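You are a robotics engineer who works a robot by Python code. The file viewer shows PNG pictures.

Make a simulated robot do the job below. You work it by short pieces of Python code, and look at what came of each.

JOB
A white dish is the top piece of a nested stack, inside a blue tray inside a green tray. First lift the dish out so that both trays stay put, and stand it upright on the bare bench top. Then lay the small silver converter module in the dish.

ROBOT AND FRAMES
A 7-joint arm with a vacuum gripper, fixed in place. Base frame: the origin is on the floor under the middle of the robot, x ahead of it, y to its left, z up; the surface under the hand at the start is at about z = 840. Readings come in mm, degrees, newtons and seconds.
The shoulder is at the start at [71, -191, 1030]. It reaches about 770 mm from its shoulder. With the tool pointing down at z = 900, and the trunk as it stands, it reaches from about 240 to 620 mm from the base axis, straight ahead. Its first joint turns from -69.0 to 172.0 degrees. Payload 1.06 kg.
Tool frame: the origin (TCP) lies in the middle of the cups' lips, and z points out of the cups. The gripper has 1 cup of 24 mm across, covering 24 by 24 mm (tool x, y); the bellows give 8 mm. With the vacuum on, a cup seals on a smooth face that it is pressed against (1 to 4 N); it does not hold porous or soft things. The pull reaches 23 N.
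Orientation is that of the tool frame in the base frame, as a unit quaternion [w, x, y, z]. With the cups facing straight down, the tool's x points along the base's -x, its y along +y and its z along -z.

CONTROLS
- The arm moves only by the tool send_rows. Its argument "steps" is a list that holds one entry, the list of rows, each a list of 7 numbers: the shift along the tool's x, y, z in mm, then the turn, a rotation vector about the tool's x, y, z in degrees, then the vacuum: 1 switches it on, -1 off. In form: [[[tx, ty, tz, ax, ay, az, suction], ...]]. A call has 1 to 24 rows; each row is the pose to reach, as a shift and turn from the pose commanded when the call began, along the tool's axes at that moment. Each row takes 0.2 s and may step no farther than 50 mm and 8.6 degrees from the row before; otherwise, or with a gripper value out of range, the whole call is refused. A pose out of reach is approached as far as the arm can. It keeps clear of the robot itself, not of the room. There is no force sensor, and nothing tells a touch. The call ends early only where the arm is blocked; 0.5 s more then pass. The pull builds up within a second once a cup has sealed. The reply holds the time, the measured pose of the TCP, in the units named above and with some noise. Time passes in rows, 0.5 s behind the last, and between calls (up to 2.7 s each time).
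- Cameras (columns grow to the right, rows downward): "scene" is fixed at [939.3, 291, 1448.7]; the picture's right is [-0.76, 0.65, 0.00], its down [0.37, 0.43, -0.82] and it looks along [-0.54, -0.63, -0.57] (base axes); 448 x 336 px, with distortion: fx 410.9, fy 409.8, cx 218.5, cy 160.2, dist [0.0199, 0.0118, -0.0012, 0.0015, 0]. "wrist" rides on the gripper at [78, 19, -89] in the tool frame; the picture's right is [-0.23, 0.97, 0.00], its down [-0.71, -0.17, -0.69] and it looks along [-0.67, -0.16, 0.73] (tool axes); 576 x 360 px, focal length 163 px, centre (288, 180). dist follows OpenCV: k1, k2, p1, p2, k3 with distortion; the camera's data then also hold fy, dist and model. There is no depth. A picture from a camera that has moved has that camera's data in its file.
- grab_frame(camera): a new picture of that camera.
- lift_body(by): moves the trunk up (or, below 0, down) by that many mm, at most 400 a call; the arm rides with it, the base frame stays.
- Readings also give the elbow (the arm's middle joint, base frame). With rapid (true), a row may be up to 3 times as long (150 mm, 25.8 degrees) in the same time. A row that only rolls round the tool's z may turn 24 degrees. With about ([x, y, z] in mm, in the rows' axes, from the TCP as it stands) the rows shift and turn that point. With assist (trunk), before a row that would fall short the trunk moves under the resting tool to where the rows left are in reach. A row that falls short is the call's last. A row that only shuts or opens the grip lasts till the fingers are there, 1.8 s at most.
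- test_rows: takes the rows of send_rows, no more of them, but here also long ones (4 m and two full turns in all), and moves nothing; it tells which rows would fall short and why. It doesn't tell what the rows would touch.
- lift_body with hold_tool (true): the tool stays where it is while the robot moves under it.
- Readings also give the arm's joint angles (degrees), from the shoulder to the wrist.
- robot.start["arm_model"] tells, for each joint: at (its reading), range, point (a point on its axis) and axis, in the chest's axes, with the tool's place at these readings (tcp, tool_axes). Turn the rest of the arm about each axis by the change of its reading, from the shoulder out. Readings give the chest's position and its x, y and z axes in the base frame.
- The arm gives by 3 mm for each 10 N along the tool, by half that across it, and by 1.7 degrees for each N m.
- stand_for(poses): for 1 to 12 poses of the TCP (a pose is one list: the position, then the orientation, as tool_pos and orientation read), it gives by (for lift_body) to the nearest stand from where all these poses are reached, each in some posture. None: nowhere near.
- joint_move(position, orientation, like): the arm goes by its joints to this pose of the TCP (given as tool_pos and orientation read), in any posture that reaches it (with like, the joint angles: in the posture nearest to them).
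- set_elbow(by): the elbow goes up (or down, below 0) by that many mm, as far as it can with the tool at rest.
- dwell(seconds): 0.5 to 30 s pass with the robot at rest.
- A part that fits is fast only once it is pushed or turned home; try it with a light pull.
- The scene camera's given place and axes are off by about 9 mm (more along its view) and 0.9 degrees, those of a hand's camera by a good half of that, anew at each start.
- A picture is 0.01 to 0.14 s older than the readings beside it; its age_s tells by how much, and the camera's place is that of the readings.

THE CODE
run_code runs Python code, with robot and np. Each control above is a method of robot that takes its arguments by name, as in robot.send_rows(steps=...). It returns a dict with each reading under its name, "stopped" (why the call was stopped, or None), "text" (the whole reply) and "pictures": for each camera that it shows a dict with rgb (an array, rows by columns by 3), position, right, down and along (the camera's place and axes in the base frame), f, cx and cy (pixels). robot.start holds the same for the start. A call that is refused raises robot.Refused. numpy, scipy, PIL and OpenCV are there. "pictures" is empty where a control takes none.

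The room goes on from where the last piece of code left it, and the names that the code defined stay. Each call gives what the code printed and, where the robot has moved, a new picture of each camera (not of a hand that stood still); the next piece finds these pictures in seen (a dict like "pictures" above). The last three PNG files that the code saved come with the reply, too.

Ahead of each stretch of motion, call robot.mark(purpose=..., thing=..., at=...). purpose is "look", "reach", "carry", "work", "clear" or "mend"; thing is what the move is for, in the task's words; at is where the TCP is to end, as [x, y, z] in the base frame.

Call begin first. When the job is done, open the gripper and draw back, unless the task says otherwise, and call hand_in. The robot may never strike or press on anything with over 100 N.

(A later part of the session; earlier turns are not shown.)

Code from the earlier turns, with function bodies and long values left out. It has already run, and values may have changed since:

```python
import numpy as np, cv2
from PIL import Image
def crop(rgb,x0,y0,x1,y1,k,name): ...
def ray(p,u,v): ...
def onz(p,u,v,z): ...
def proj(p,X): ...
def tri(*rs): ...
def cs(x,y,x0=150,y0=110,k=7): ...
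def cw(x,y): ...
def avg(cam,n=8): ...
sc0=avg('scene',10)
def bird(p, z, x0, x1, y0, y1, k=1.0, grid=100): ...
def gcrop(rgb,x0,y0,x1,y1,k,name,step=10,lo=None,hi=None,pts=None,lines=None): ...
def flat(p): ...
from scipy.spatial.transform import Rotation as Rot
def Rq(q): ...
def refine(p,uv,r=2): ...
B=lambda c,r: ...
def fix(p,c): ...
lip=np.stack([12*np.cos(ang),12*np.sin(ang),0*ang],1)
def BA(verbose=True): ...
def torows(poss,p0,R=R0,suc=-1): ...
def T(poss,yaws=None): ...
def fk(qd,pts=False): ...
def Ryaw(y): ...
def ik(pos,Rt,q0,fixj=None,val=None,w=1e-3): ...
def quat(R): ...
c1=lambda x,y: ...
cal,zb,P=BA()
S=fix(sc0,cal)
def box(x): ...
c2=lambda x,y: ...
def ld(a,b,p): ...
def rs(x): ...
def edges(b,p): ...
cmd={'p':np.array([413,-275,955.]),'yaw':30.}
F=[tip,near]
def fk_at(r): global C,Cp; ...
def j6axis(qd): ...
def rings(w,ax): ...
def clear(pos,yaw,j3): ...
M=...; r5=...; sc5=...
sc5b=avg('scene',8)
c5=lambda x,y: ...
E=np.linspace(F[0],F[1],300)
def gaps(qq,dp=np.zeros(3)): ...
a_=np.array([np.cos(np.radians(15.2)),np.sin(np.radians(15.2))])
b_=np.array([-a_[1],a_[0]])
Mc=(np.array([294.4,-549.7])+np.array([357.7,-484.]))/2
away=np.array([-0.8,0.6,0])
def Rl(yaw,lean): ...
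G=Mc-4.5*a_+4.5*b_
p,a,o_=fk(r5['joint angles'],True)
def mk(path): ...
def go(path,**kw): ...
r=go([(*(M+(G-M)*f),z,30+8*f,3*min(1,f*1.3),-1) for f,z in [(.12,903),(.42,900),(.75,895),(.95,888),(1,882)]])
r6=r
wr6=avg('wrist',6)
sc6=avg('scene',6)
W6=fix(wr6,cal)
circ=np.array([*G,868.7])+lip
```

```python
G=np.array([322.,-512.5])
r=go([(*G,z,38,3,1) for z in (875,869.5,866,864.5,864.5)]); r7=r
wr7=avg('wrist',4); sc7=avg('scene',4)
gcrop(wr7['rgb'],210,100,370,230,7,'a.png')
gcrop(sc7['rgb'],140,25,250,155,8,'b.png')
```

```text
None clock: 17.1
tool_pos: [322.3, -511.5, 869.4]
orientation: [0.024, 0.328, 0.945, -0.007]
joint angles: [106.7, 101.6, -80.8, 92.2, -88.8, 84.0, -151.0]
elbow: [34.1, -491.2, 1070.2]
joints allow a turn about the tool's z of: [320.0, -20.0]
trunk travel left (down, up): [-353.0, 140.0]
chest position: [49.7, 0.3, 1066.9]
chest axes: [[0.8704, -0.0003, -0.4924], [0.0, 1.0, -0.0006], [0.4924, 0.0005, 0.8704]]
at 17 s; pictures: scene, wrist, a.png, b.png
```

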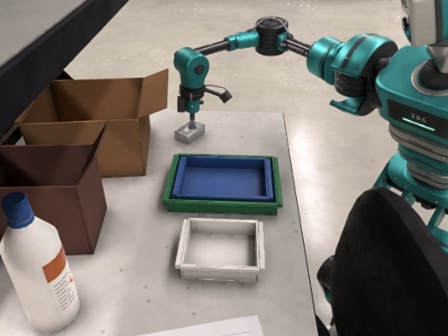

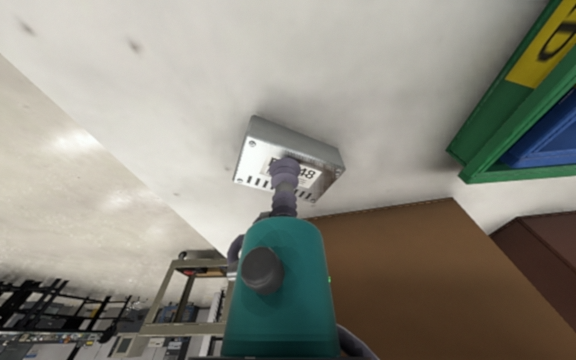

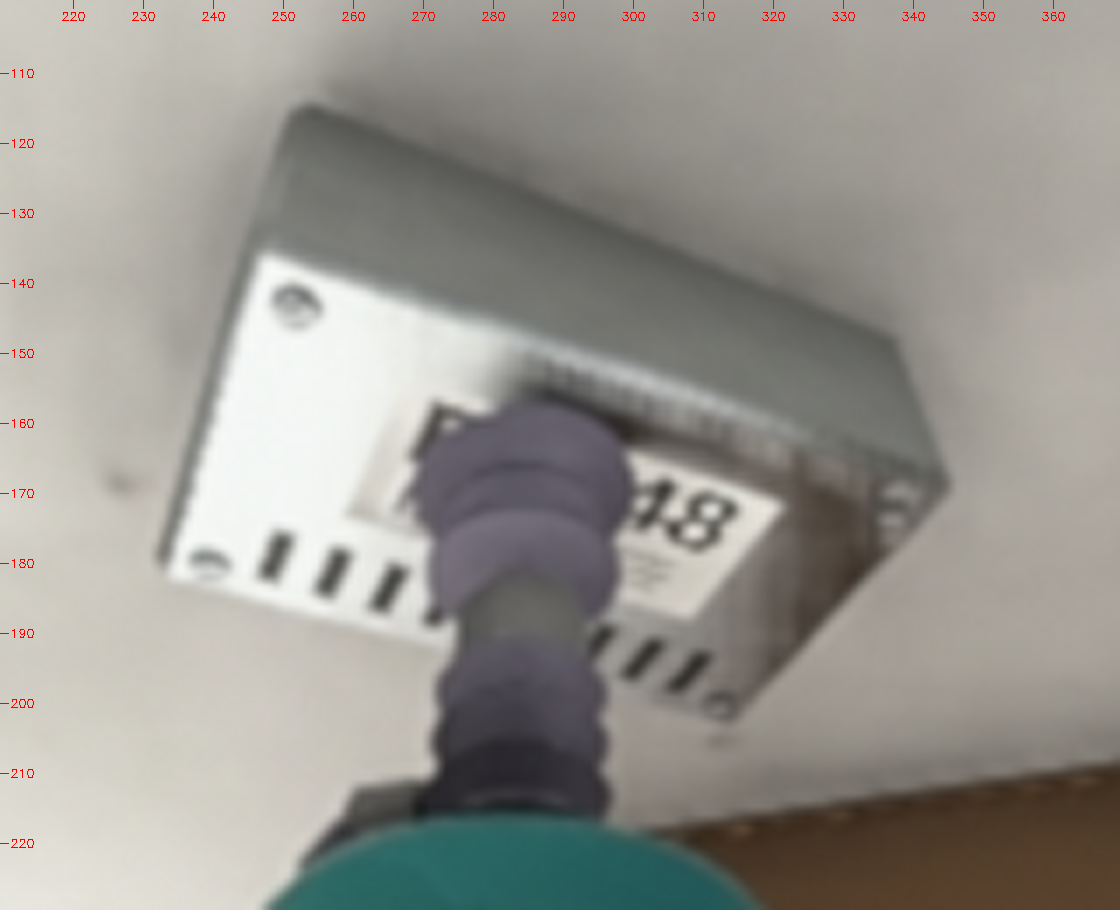

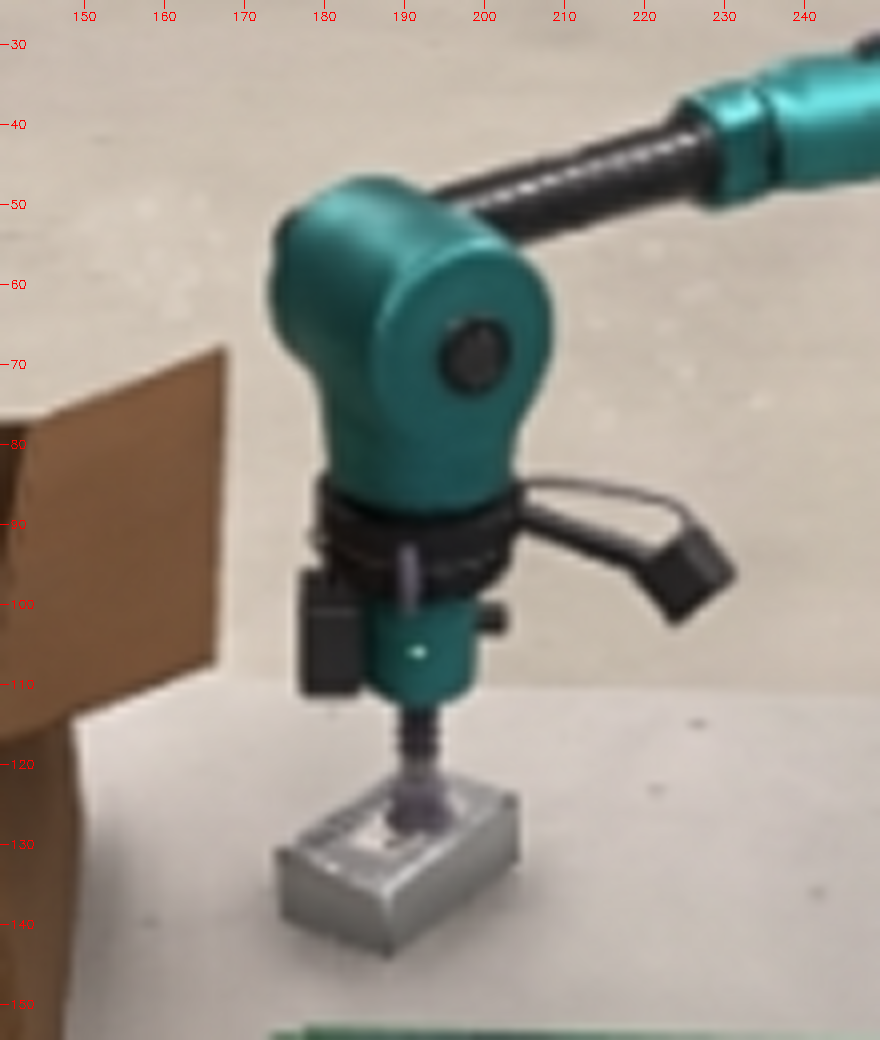

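```python
robot.mark(purpose='carry',thing='silver converter module',at=[562,-124,872])
r=go([(322,-512.5,869,38,3,1),(321.5,-512,875,38,3,1),(319,-509.5,885,38,3,1),(315,-503,899,40,3,1),(312,-494,914,43,2.5,1),(312,-485,925,46,2,1)]); r8=r
wr8=avg('wrist',4); sc8=avg('scene',4)
gcrop(wr8['rgb'],210,100,370,230,7,'a.png')
gcrop(sc8['rgb'],140,25,250,155,8,'b.png')
```

```text
None clock: 18.7
tool_pos: [311.2, -483.4, 925.3]
orientation: [0.018, 0.389, 0.921, -0.005]
joint angles: [111.0, 102.8, -73.1, 98.4, -88.0, 96.3, -138.3]
elbow: [27.6, -493.1, 1066.9]
joints allow a turn about the tool's z of: [310.0, -30.0]
trunk travel left (down, up): [-353.0, 140.0]
chest position: [49.9, -0.5, 1065.2]
chest axes: [[0.869, 0.0, -0.4948], [0.0, 1.0, 0.0], [0.4948, 0.0, 0.869]]
at 19 s; pictures: scene, wrist, a.png, b.png
```

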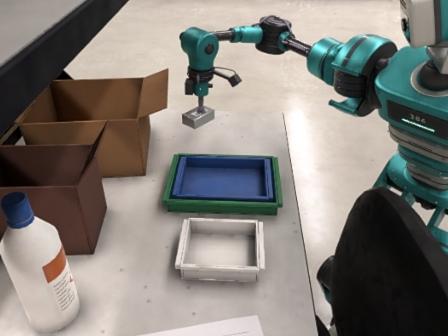

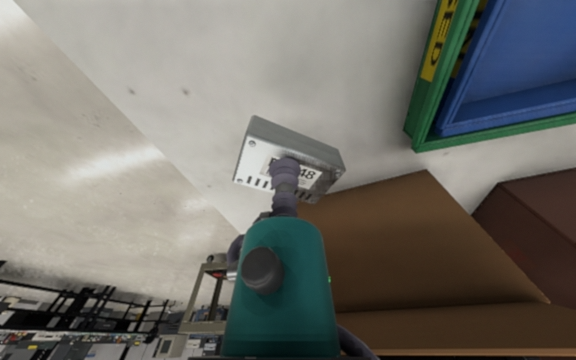

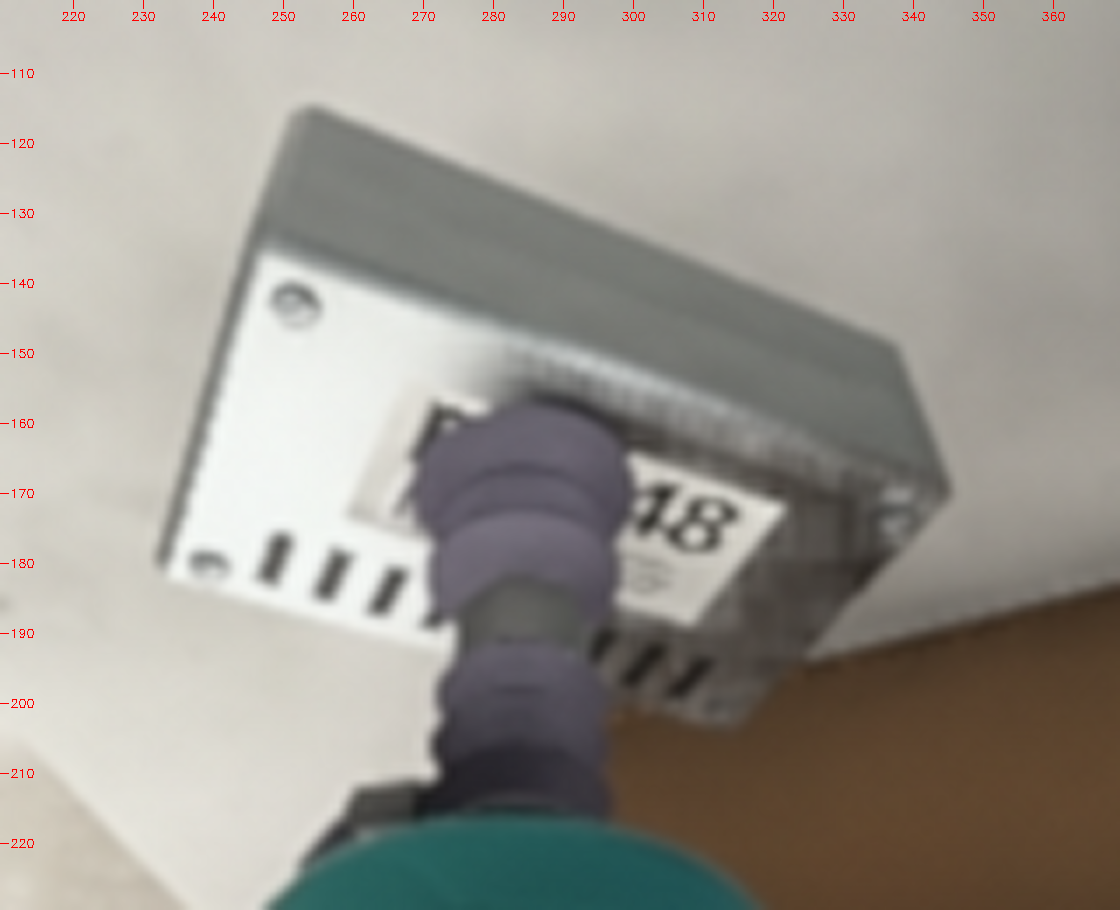

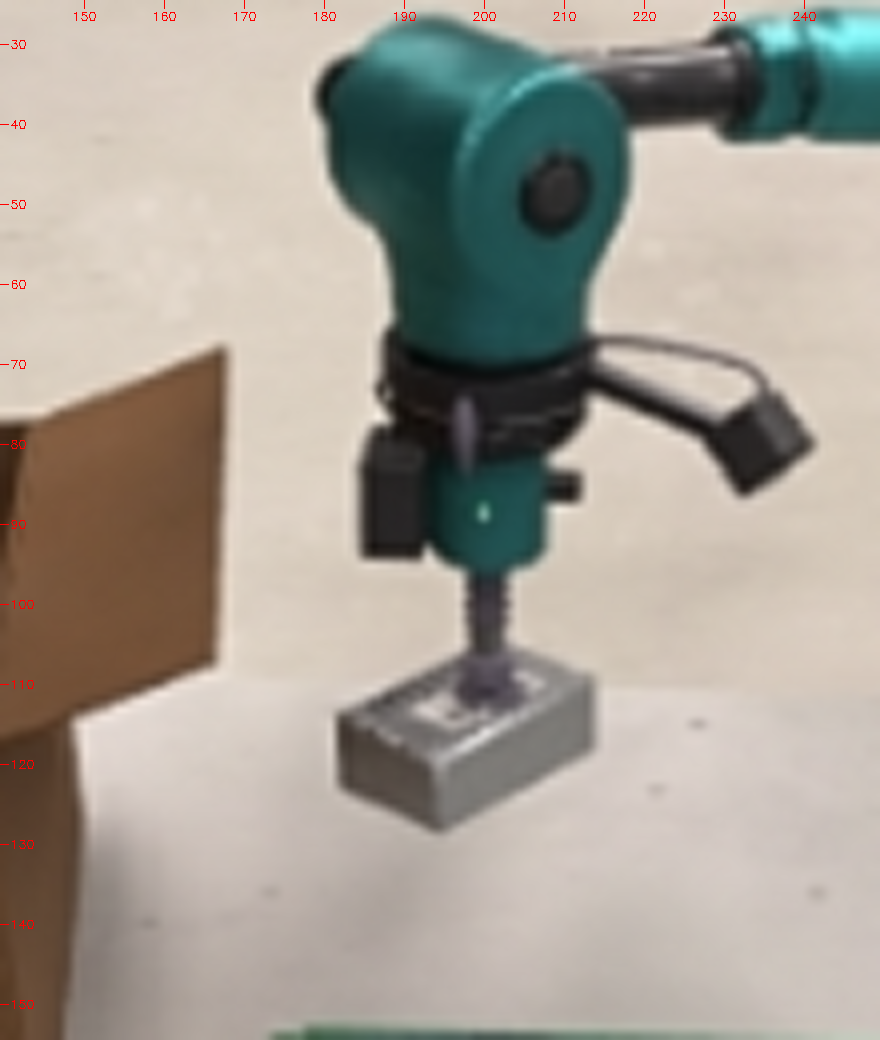

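```python
print('dish picture change',np.abs(sc8['rgb'][215:285,170:268].astype(int)-sc5['rgb'][215:285,170:268]).max())
def mk(path):
    R=cmd['R']
    return [[float(v) for v in R.T@(np.array(p,float)-cmd['p'])]+[float(v) for v in np.degrees(Rot.from_matrix(R.T@Rt).as_rotvec())]+[int(su)] for p,Rt,su in path]
def go(path,**kw):
    rows=mk(path); t=robot.test_rows(steps=[rows])['text']
    if 'every row' not in t: print('NOT SENT',t); return None
    r=robot.send_rows(steps=[rows],**kw); cmd['p']=np.array(path[-1][0],float); cmd['R']=path[-1][1]
    print(r['stopped'],r['text']); return r
Rend=Rot.from_euler('z',-60,degrees=True).as_matrix()@Rl(38,3)
Rs=cmd['R'].copy(); rv=Rot.from_matrix(Rs.T@Rend).as_rotvec()
A=cmd['p'][:2].copy(); Dm=np.array([563.7,-118.2])
fs=[.02,.065,.135,.225,.325,.43,.535,.64,.74,.83,.905,.96,.99,1]
zs=[930,935,938,940,940,940,940,940,940,938,935,930,923,915]
path=[((*(A+(Dm-A)*f+np.array([-.8,.6])*16*np.sin(np.pi*f)),z),Rs@Rot.from_rotvec(rv*f).as_matrix(),1) for f,z in zip(fs,zs)]
robot.mark(purpose='carry',thing='silver converter module',at=[563.7,-118.2,872])
r=go(path); r9=r
wr9=avg('wrist',4); sc9=avg('scene',4)
gcrop(sc9['rgb'],140,140,320,320,6,'b.png')
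gcrop(wr9['rgb'],150,40,430,260,4,'a.png',step=20)
```

```text
dish picture change 27
None clock: 21.9
tool_pos: [562.0, -117.9, 914.4]
orientation: [0.017, 0.754, 0.657, -0.019]
joint angles: [120.1, 24.5, -80.6, 59.5, -96.9, 100.4, -47.9]
elbow: [354.4, -291.1, 1060.9]
joints allow a turn about the tool's z of: [220.0, -120.0]
trunk travel left (down, up): [-353.0, 140.0]
chest position: [50.6, -0.0, 1063.8]
chest axes: [[0.8686, 0.0, -0.4954], [0.0, 1.0, 0.0001], [0.4954, 0.0, 0.8686]]
at 22 s; pictures: scene, wrist, b.png, a.png
```

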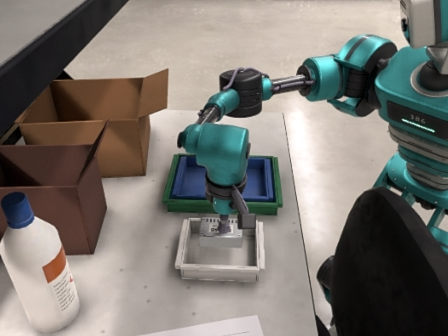

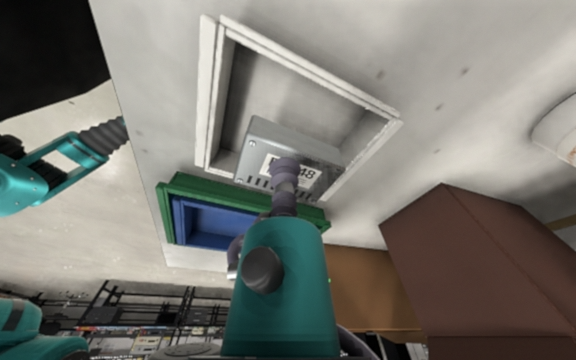

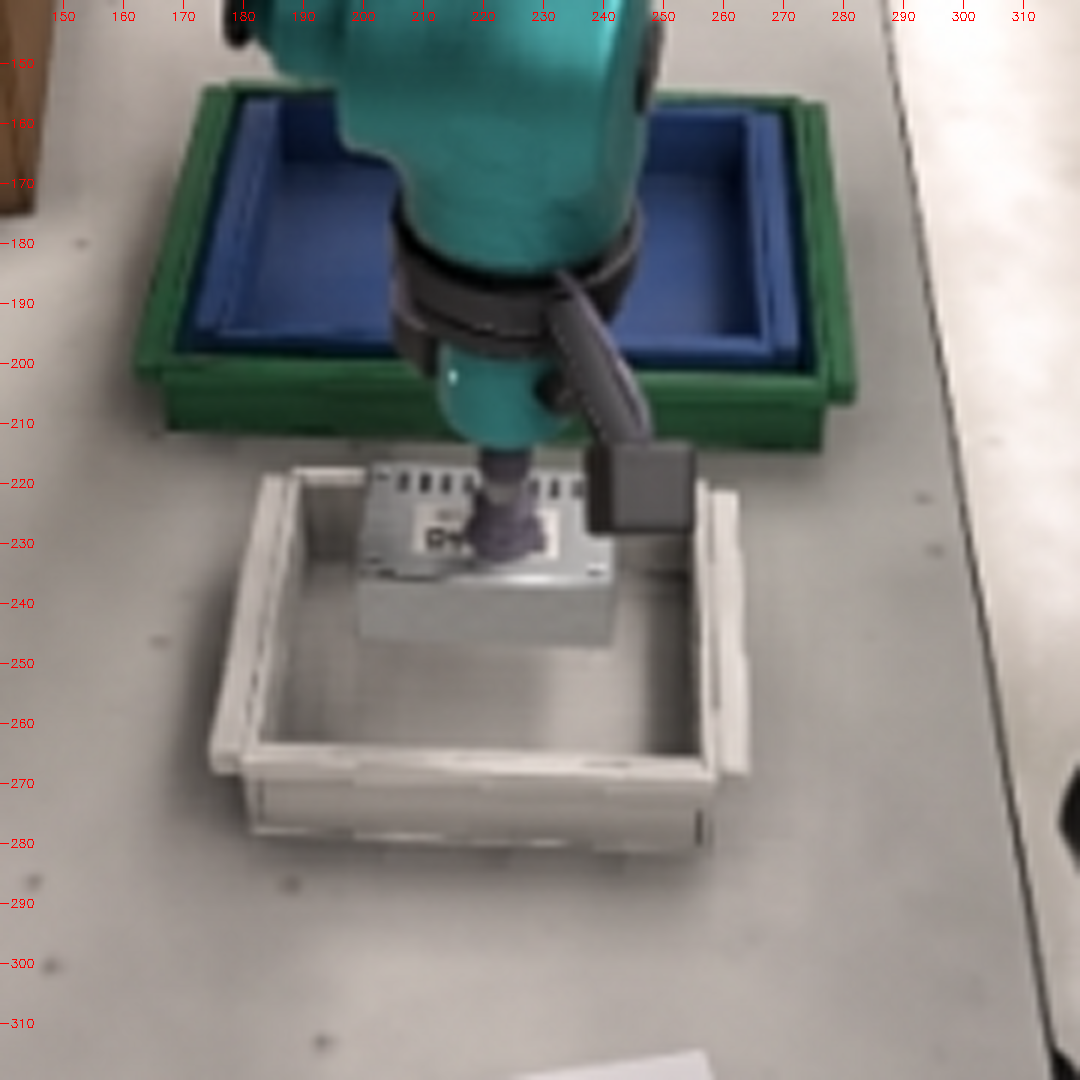

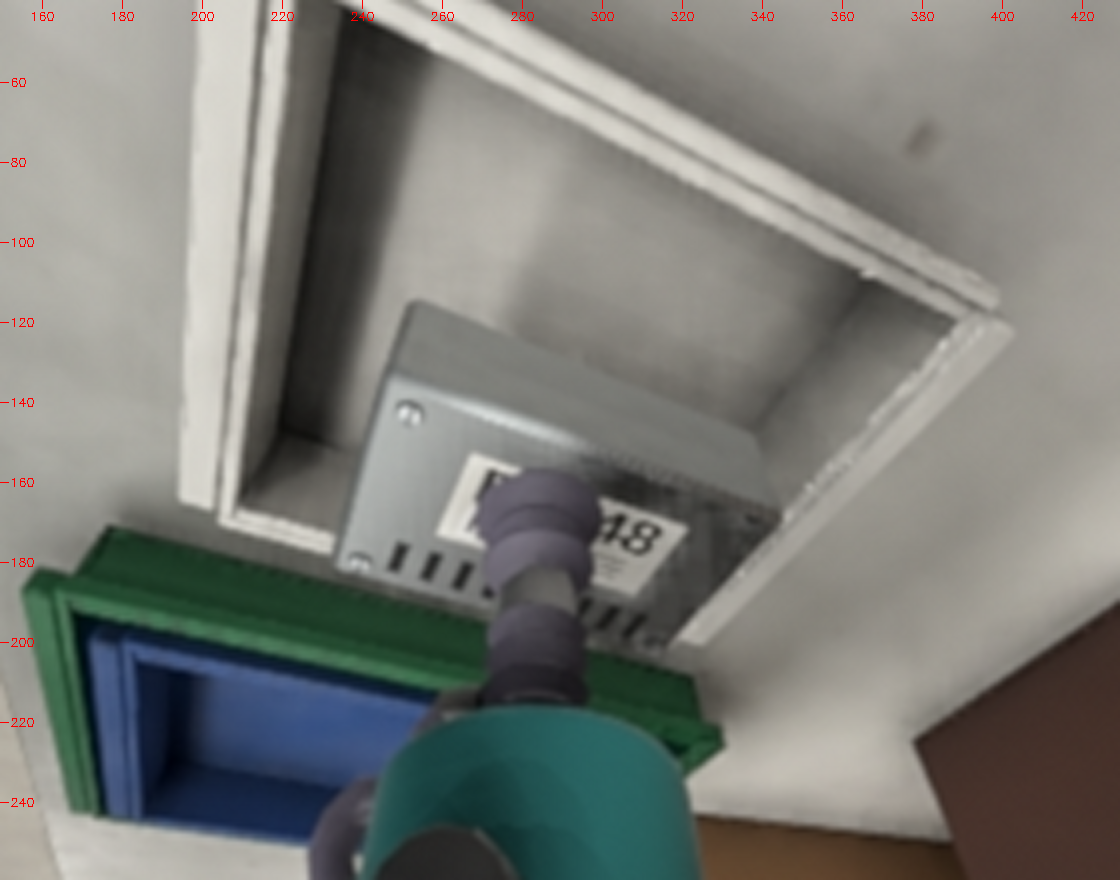

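```python
r=go([((*Dm,z),Rend,1) for z in (908,896,886,879,875,871.5)]); r10=r
sc10=avg('scene',4)
gcrop(sc10['rgb'],140,140,320,320,6,'b.png')
```

```text
None clock: 23.2
tool_pos: [562.3, -118.0, 874.5]
orientation: [0.015, 0.754, 0.657, -0.018]
joint angles: [116.1, 24.8, -81.6, 59.8, -98.4, 96.1, -47.8]
elbow: [354.0, -290.2, 1039.8]
joints allow a turn about the tool's z of: [220.0, -120.0]
trunk travel left (down, up): [-353.0, 140.0]
chest position: [50.1, -0.1, 1063.9]
chest axes: [[0.8689, 0.0, -0.495], [0.0, 1.0, 0.0001], [0.495, -0.0001, 0.8689]]
at 23 s; pictures: scene, wrist, b.png
```

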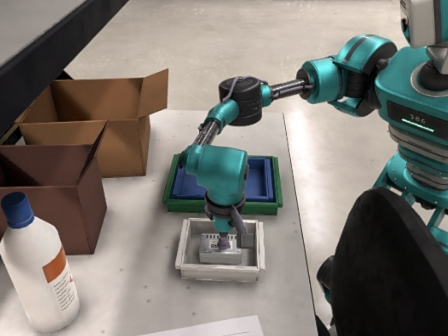

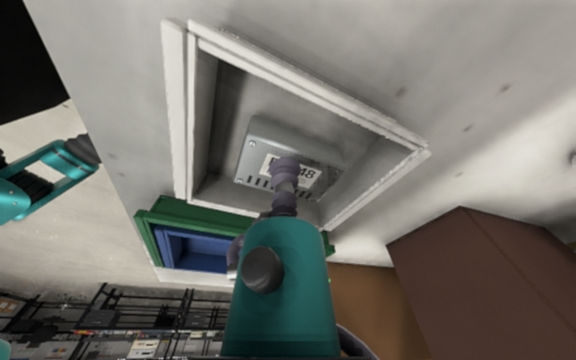

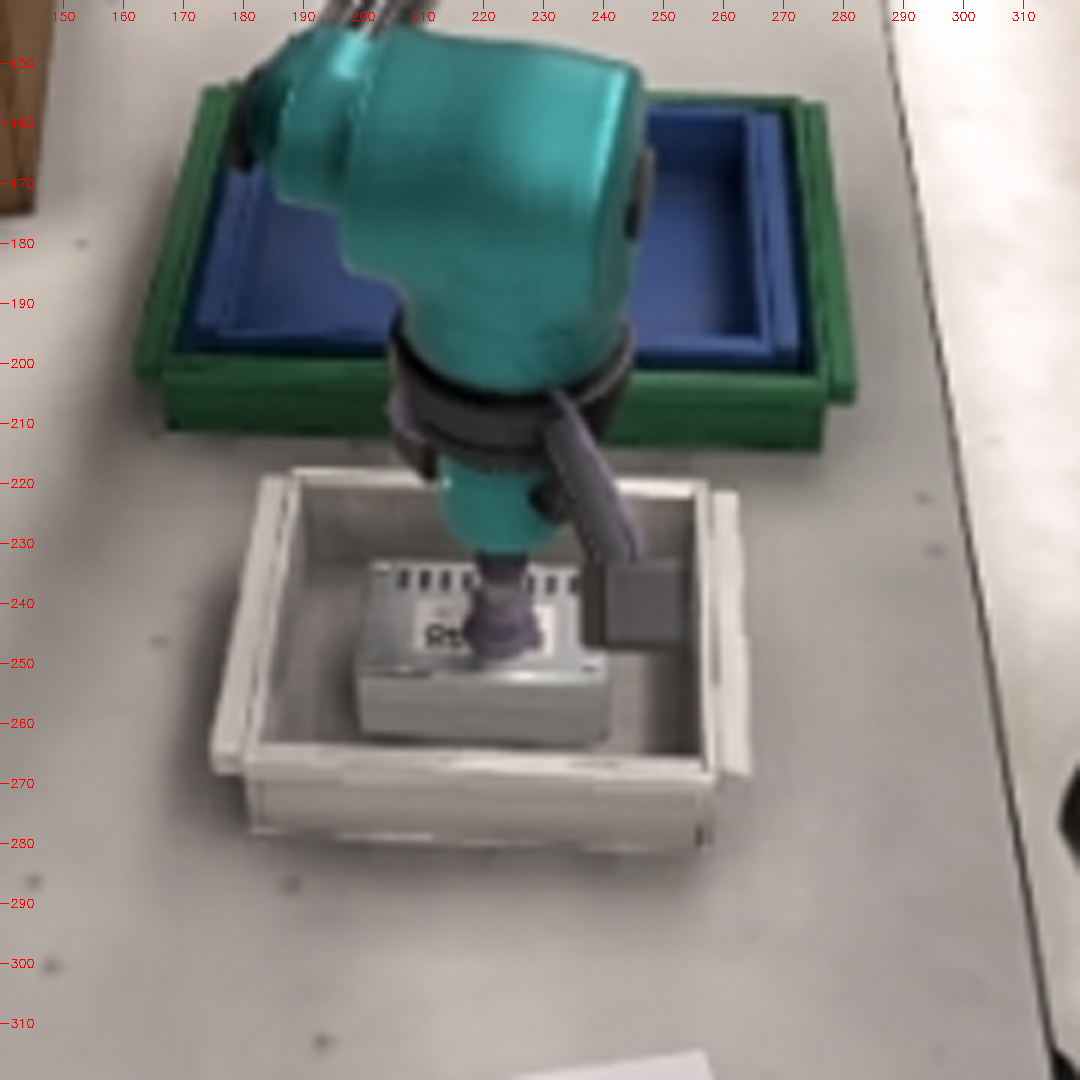

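```python
robot.mark(purpose='clear',thing='silver converter module',at=[535,-150,1000])
r=go([(p,Rend,-1) for p in [(*Dm,872),(*Dm,873),(*Dm,874),(*Dm,879),(*Dm,893),(561,-121,918),(554,-129,948),(545,-139,976),(538,-147,994),(535,-150,1000)]])
scE=avg('scene',8); wrE=avg('wrist',4)
gcrop(scE['rgb'],140,140,320,320,6,'b.png')
Image.fromarray(np.hstack([cv2.resize(p['rgb'],None,fx=1.6,fy=1.6,interpolation=cv2.INTER_CUBIC) for p in (sc0,scE)])).save('a.png')
Image.fromarray(cv2.resize(np.clip(np.abs(scE['rgb'].astype(int)-sc0['rgb'])*3,0,255).astype(np.uint8),None,fx=2,fy=2)).save('c.png')
```

```text
None clock: 25.9
tool_pos: [535.4, -150.4, 999.8]
orientation: [0.016, 0.754, 0.657, -0.017]
joint angles: [127.8, 30.5, -77.3, 65.2, -92.8, 109.9, -47.4]
elbow: [338.7, -319.4, 1098.6]
joints allow a turn about the tool's z of: [220.0, -120.0]
trunk travel left (down, up): [-353.0, 140.0]
chest position: [50.5, -0.0, 1063.8]
chest axes: [[0.8687, 0.0, -0.4953], [0.0, 1.0, 0.0], [0.4953, 0.0, 0.8687]]
at 26 s; pictures: scene, wrist, b.png, a.png, c.png
```

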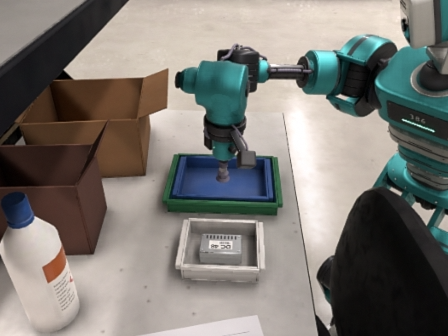

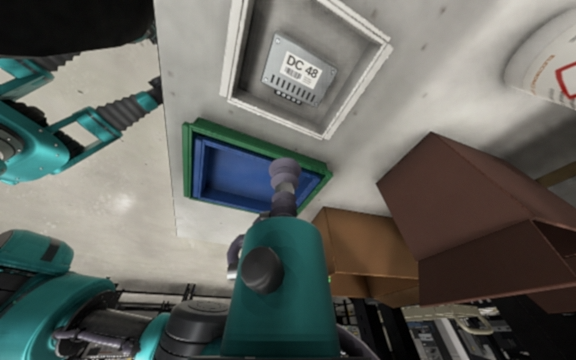

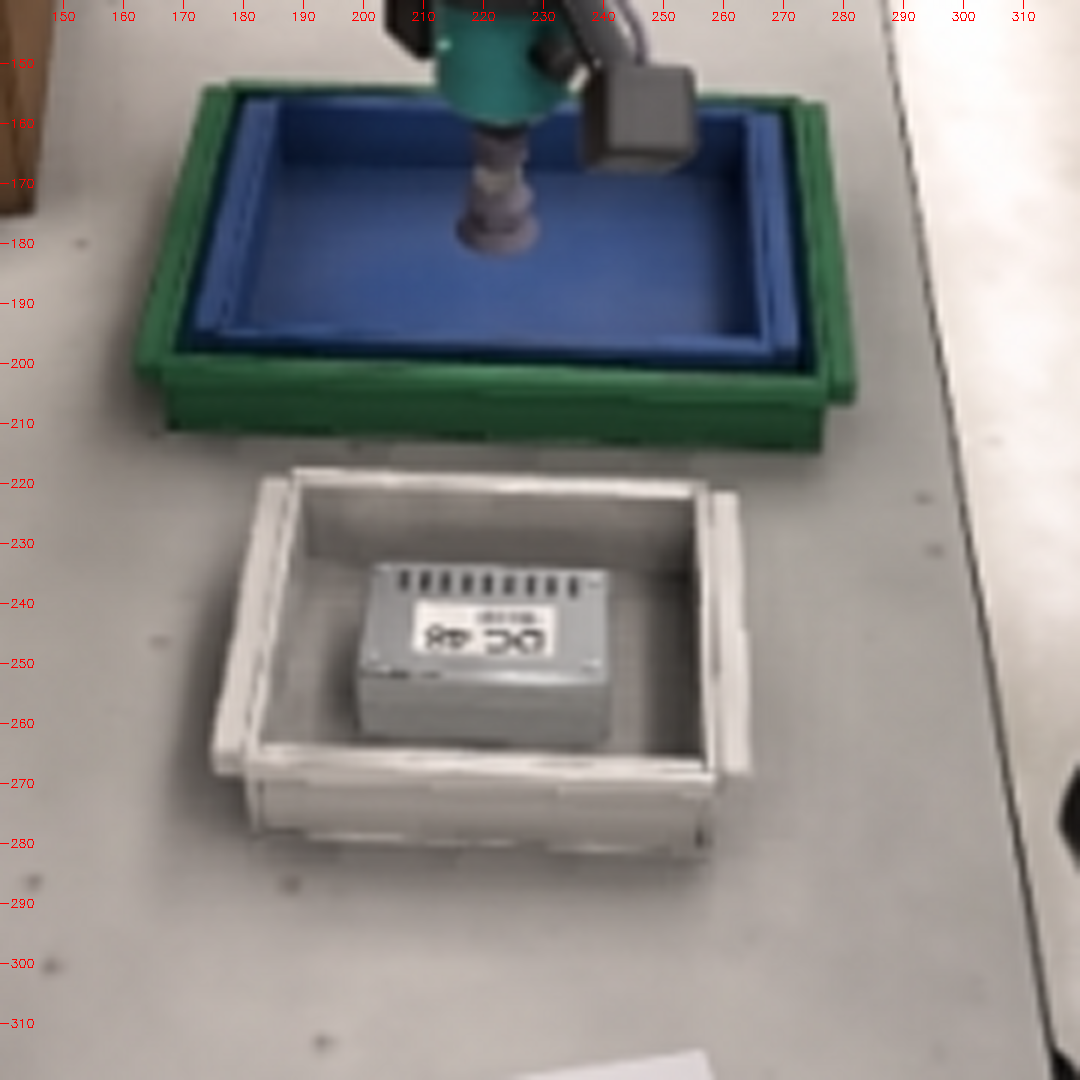

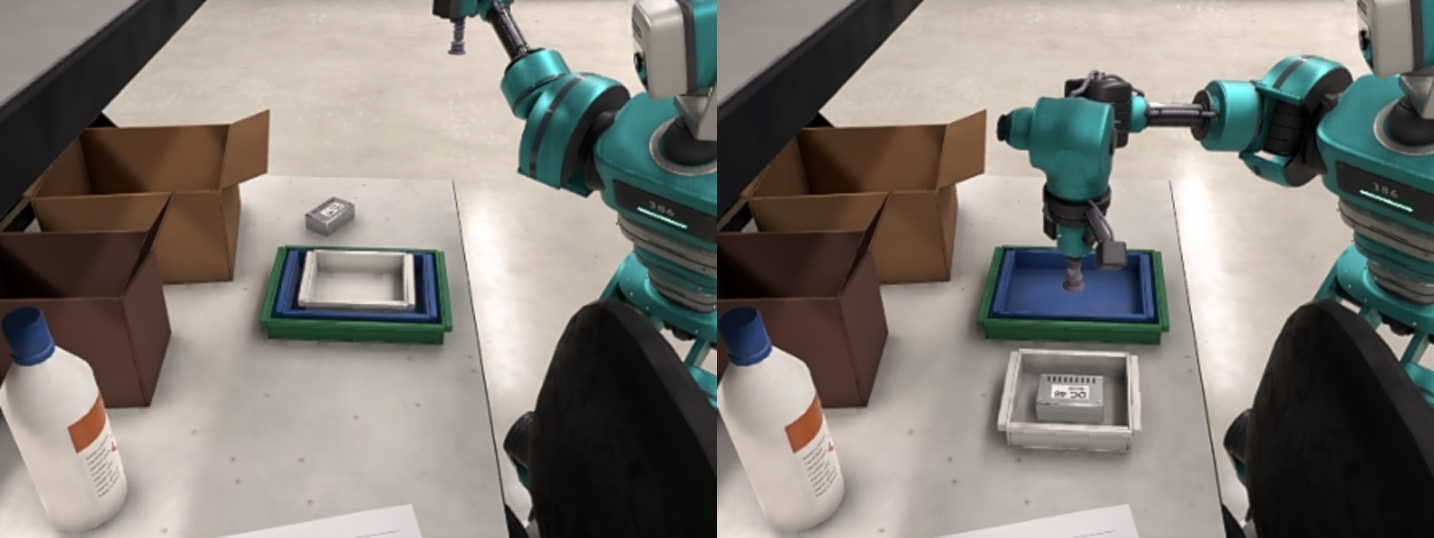

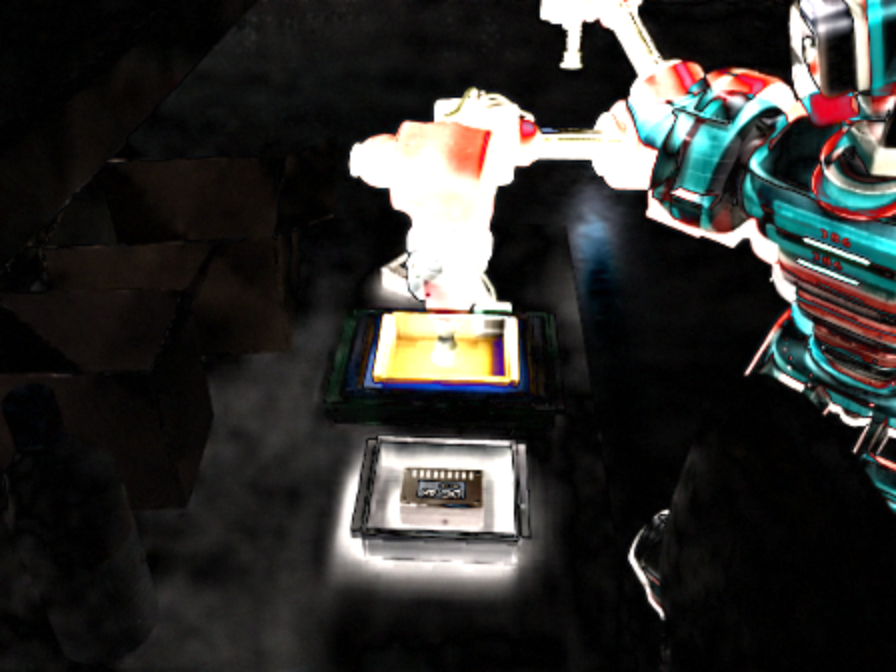

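Request:
hand_in()

```text
Handed in.
```

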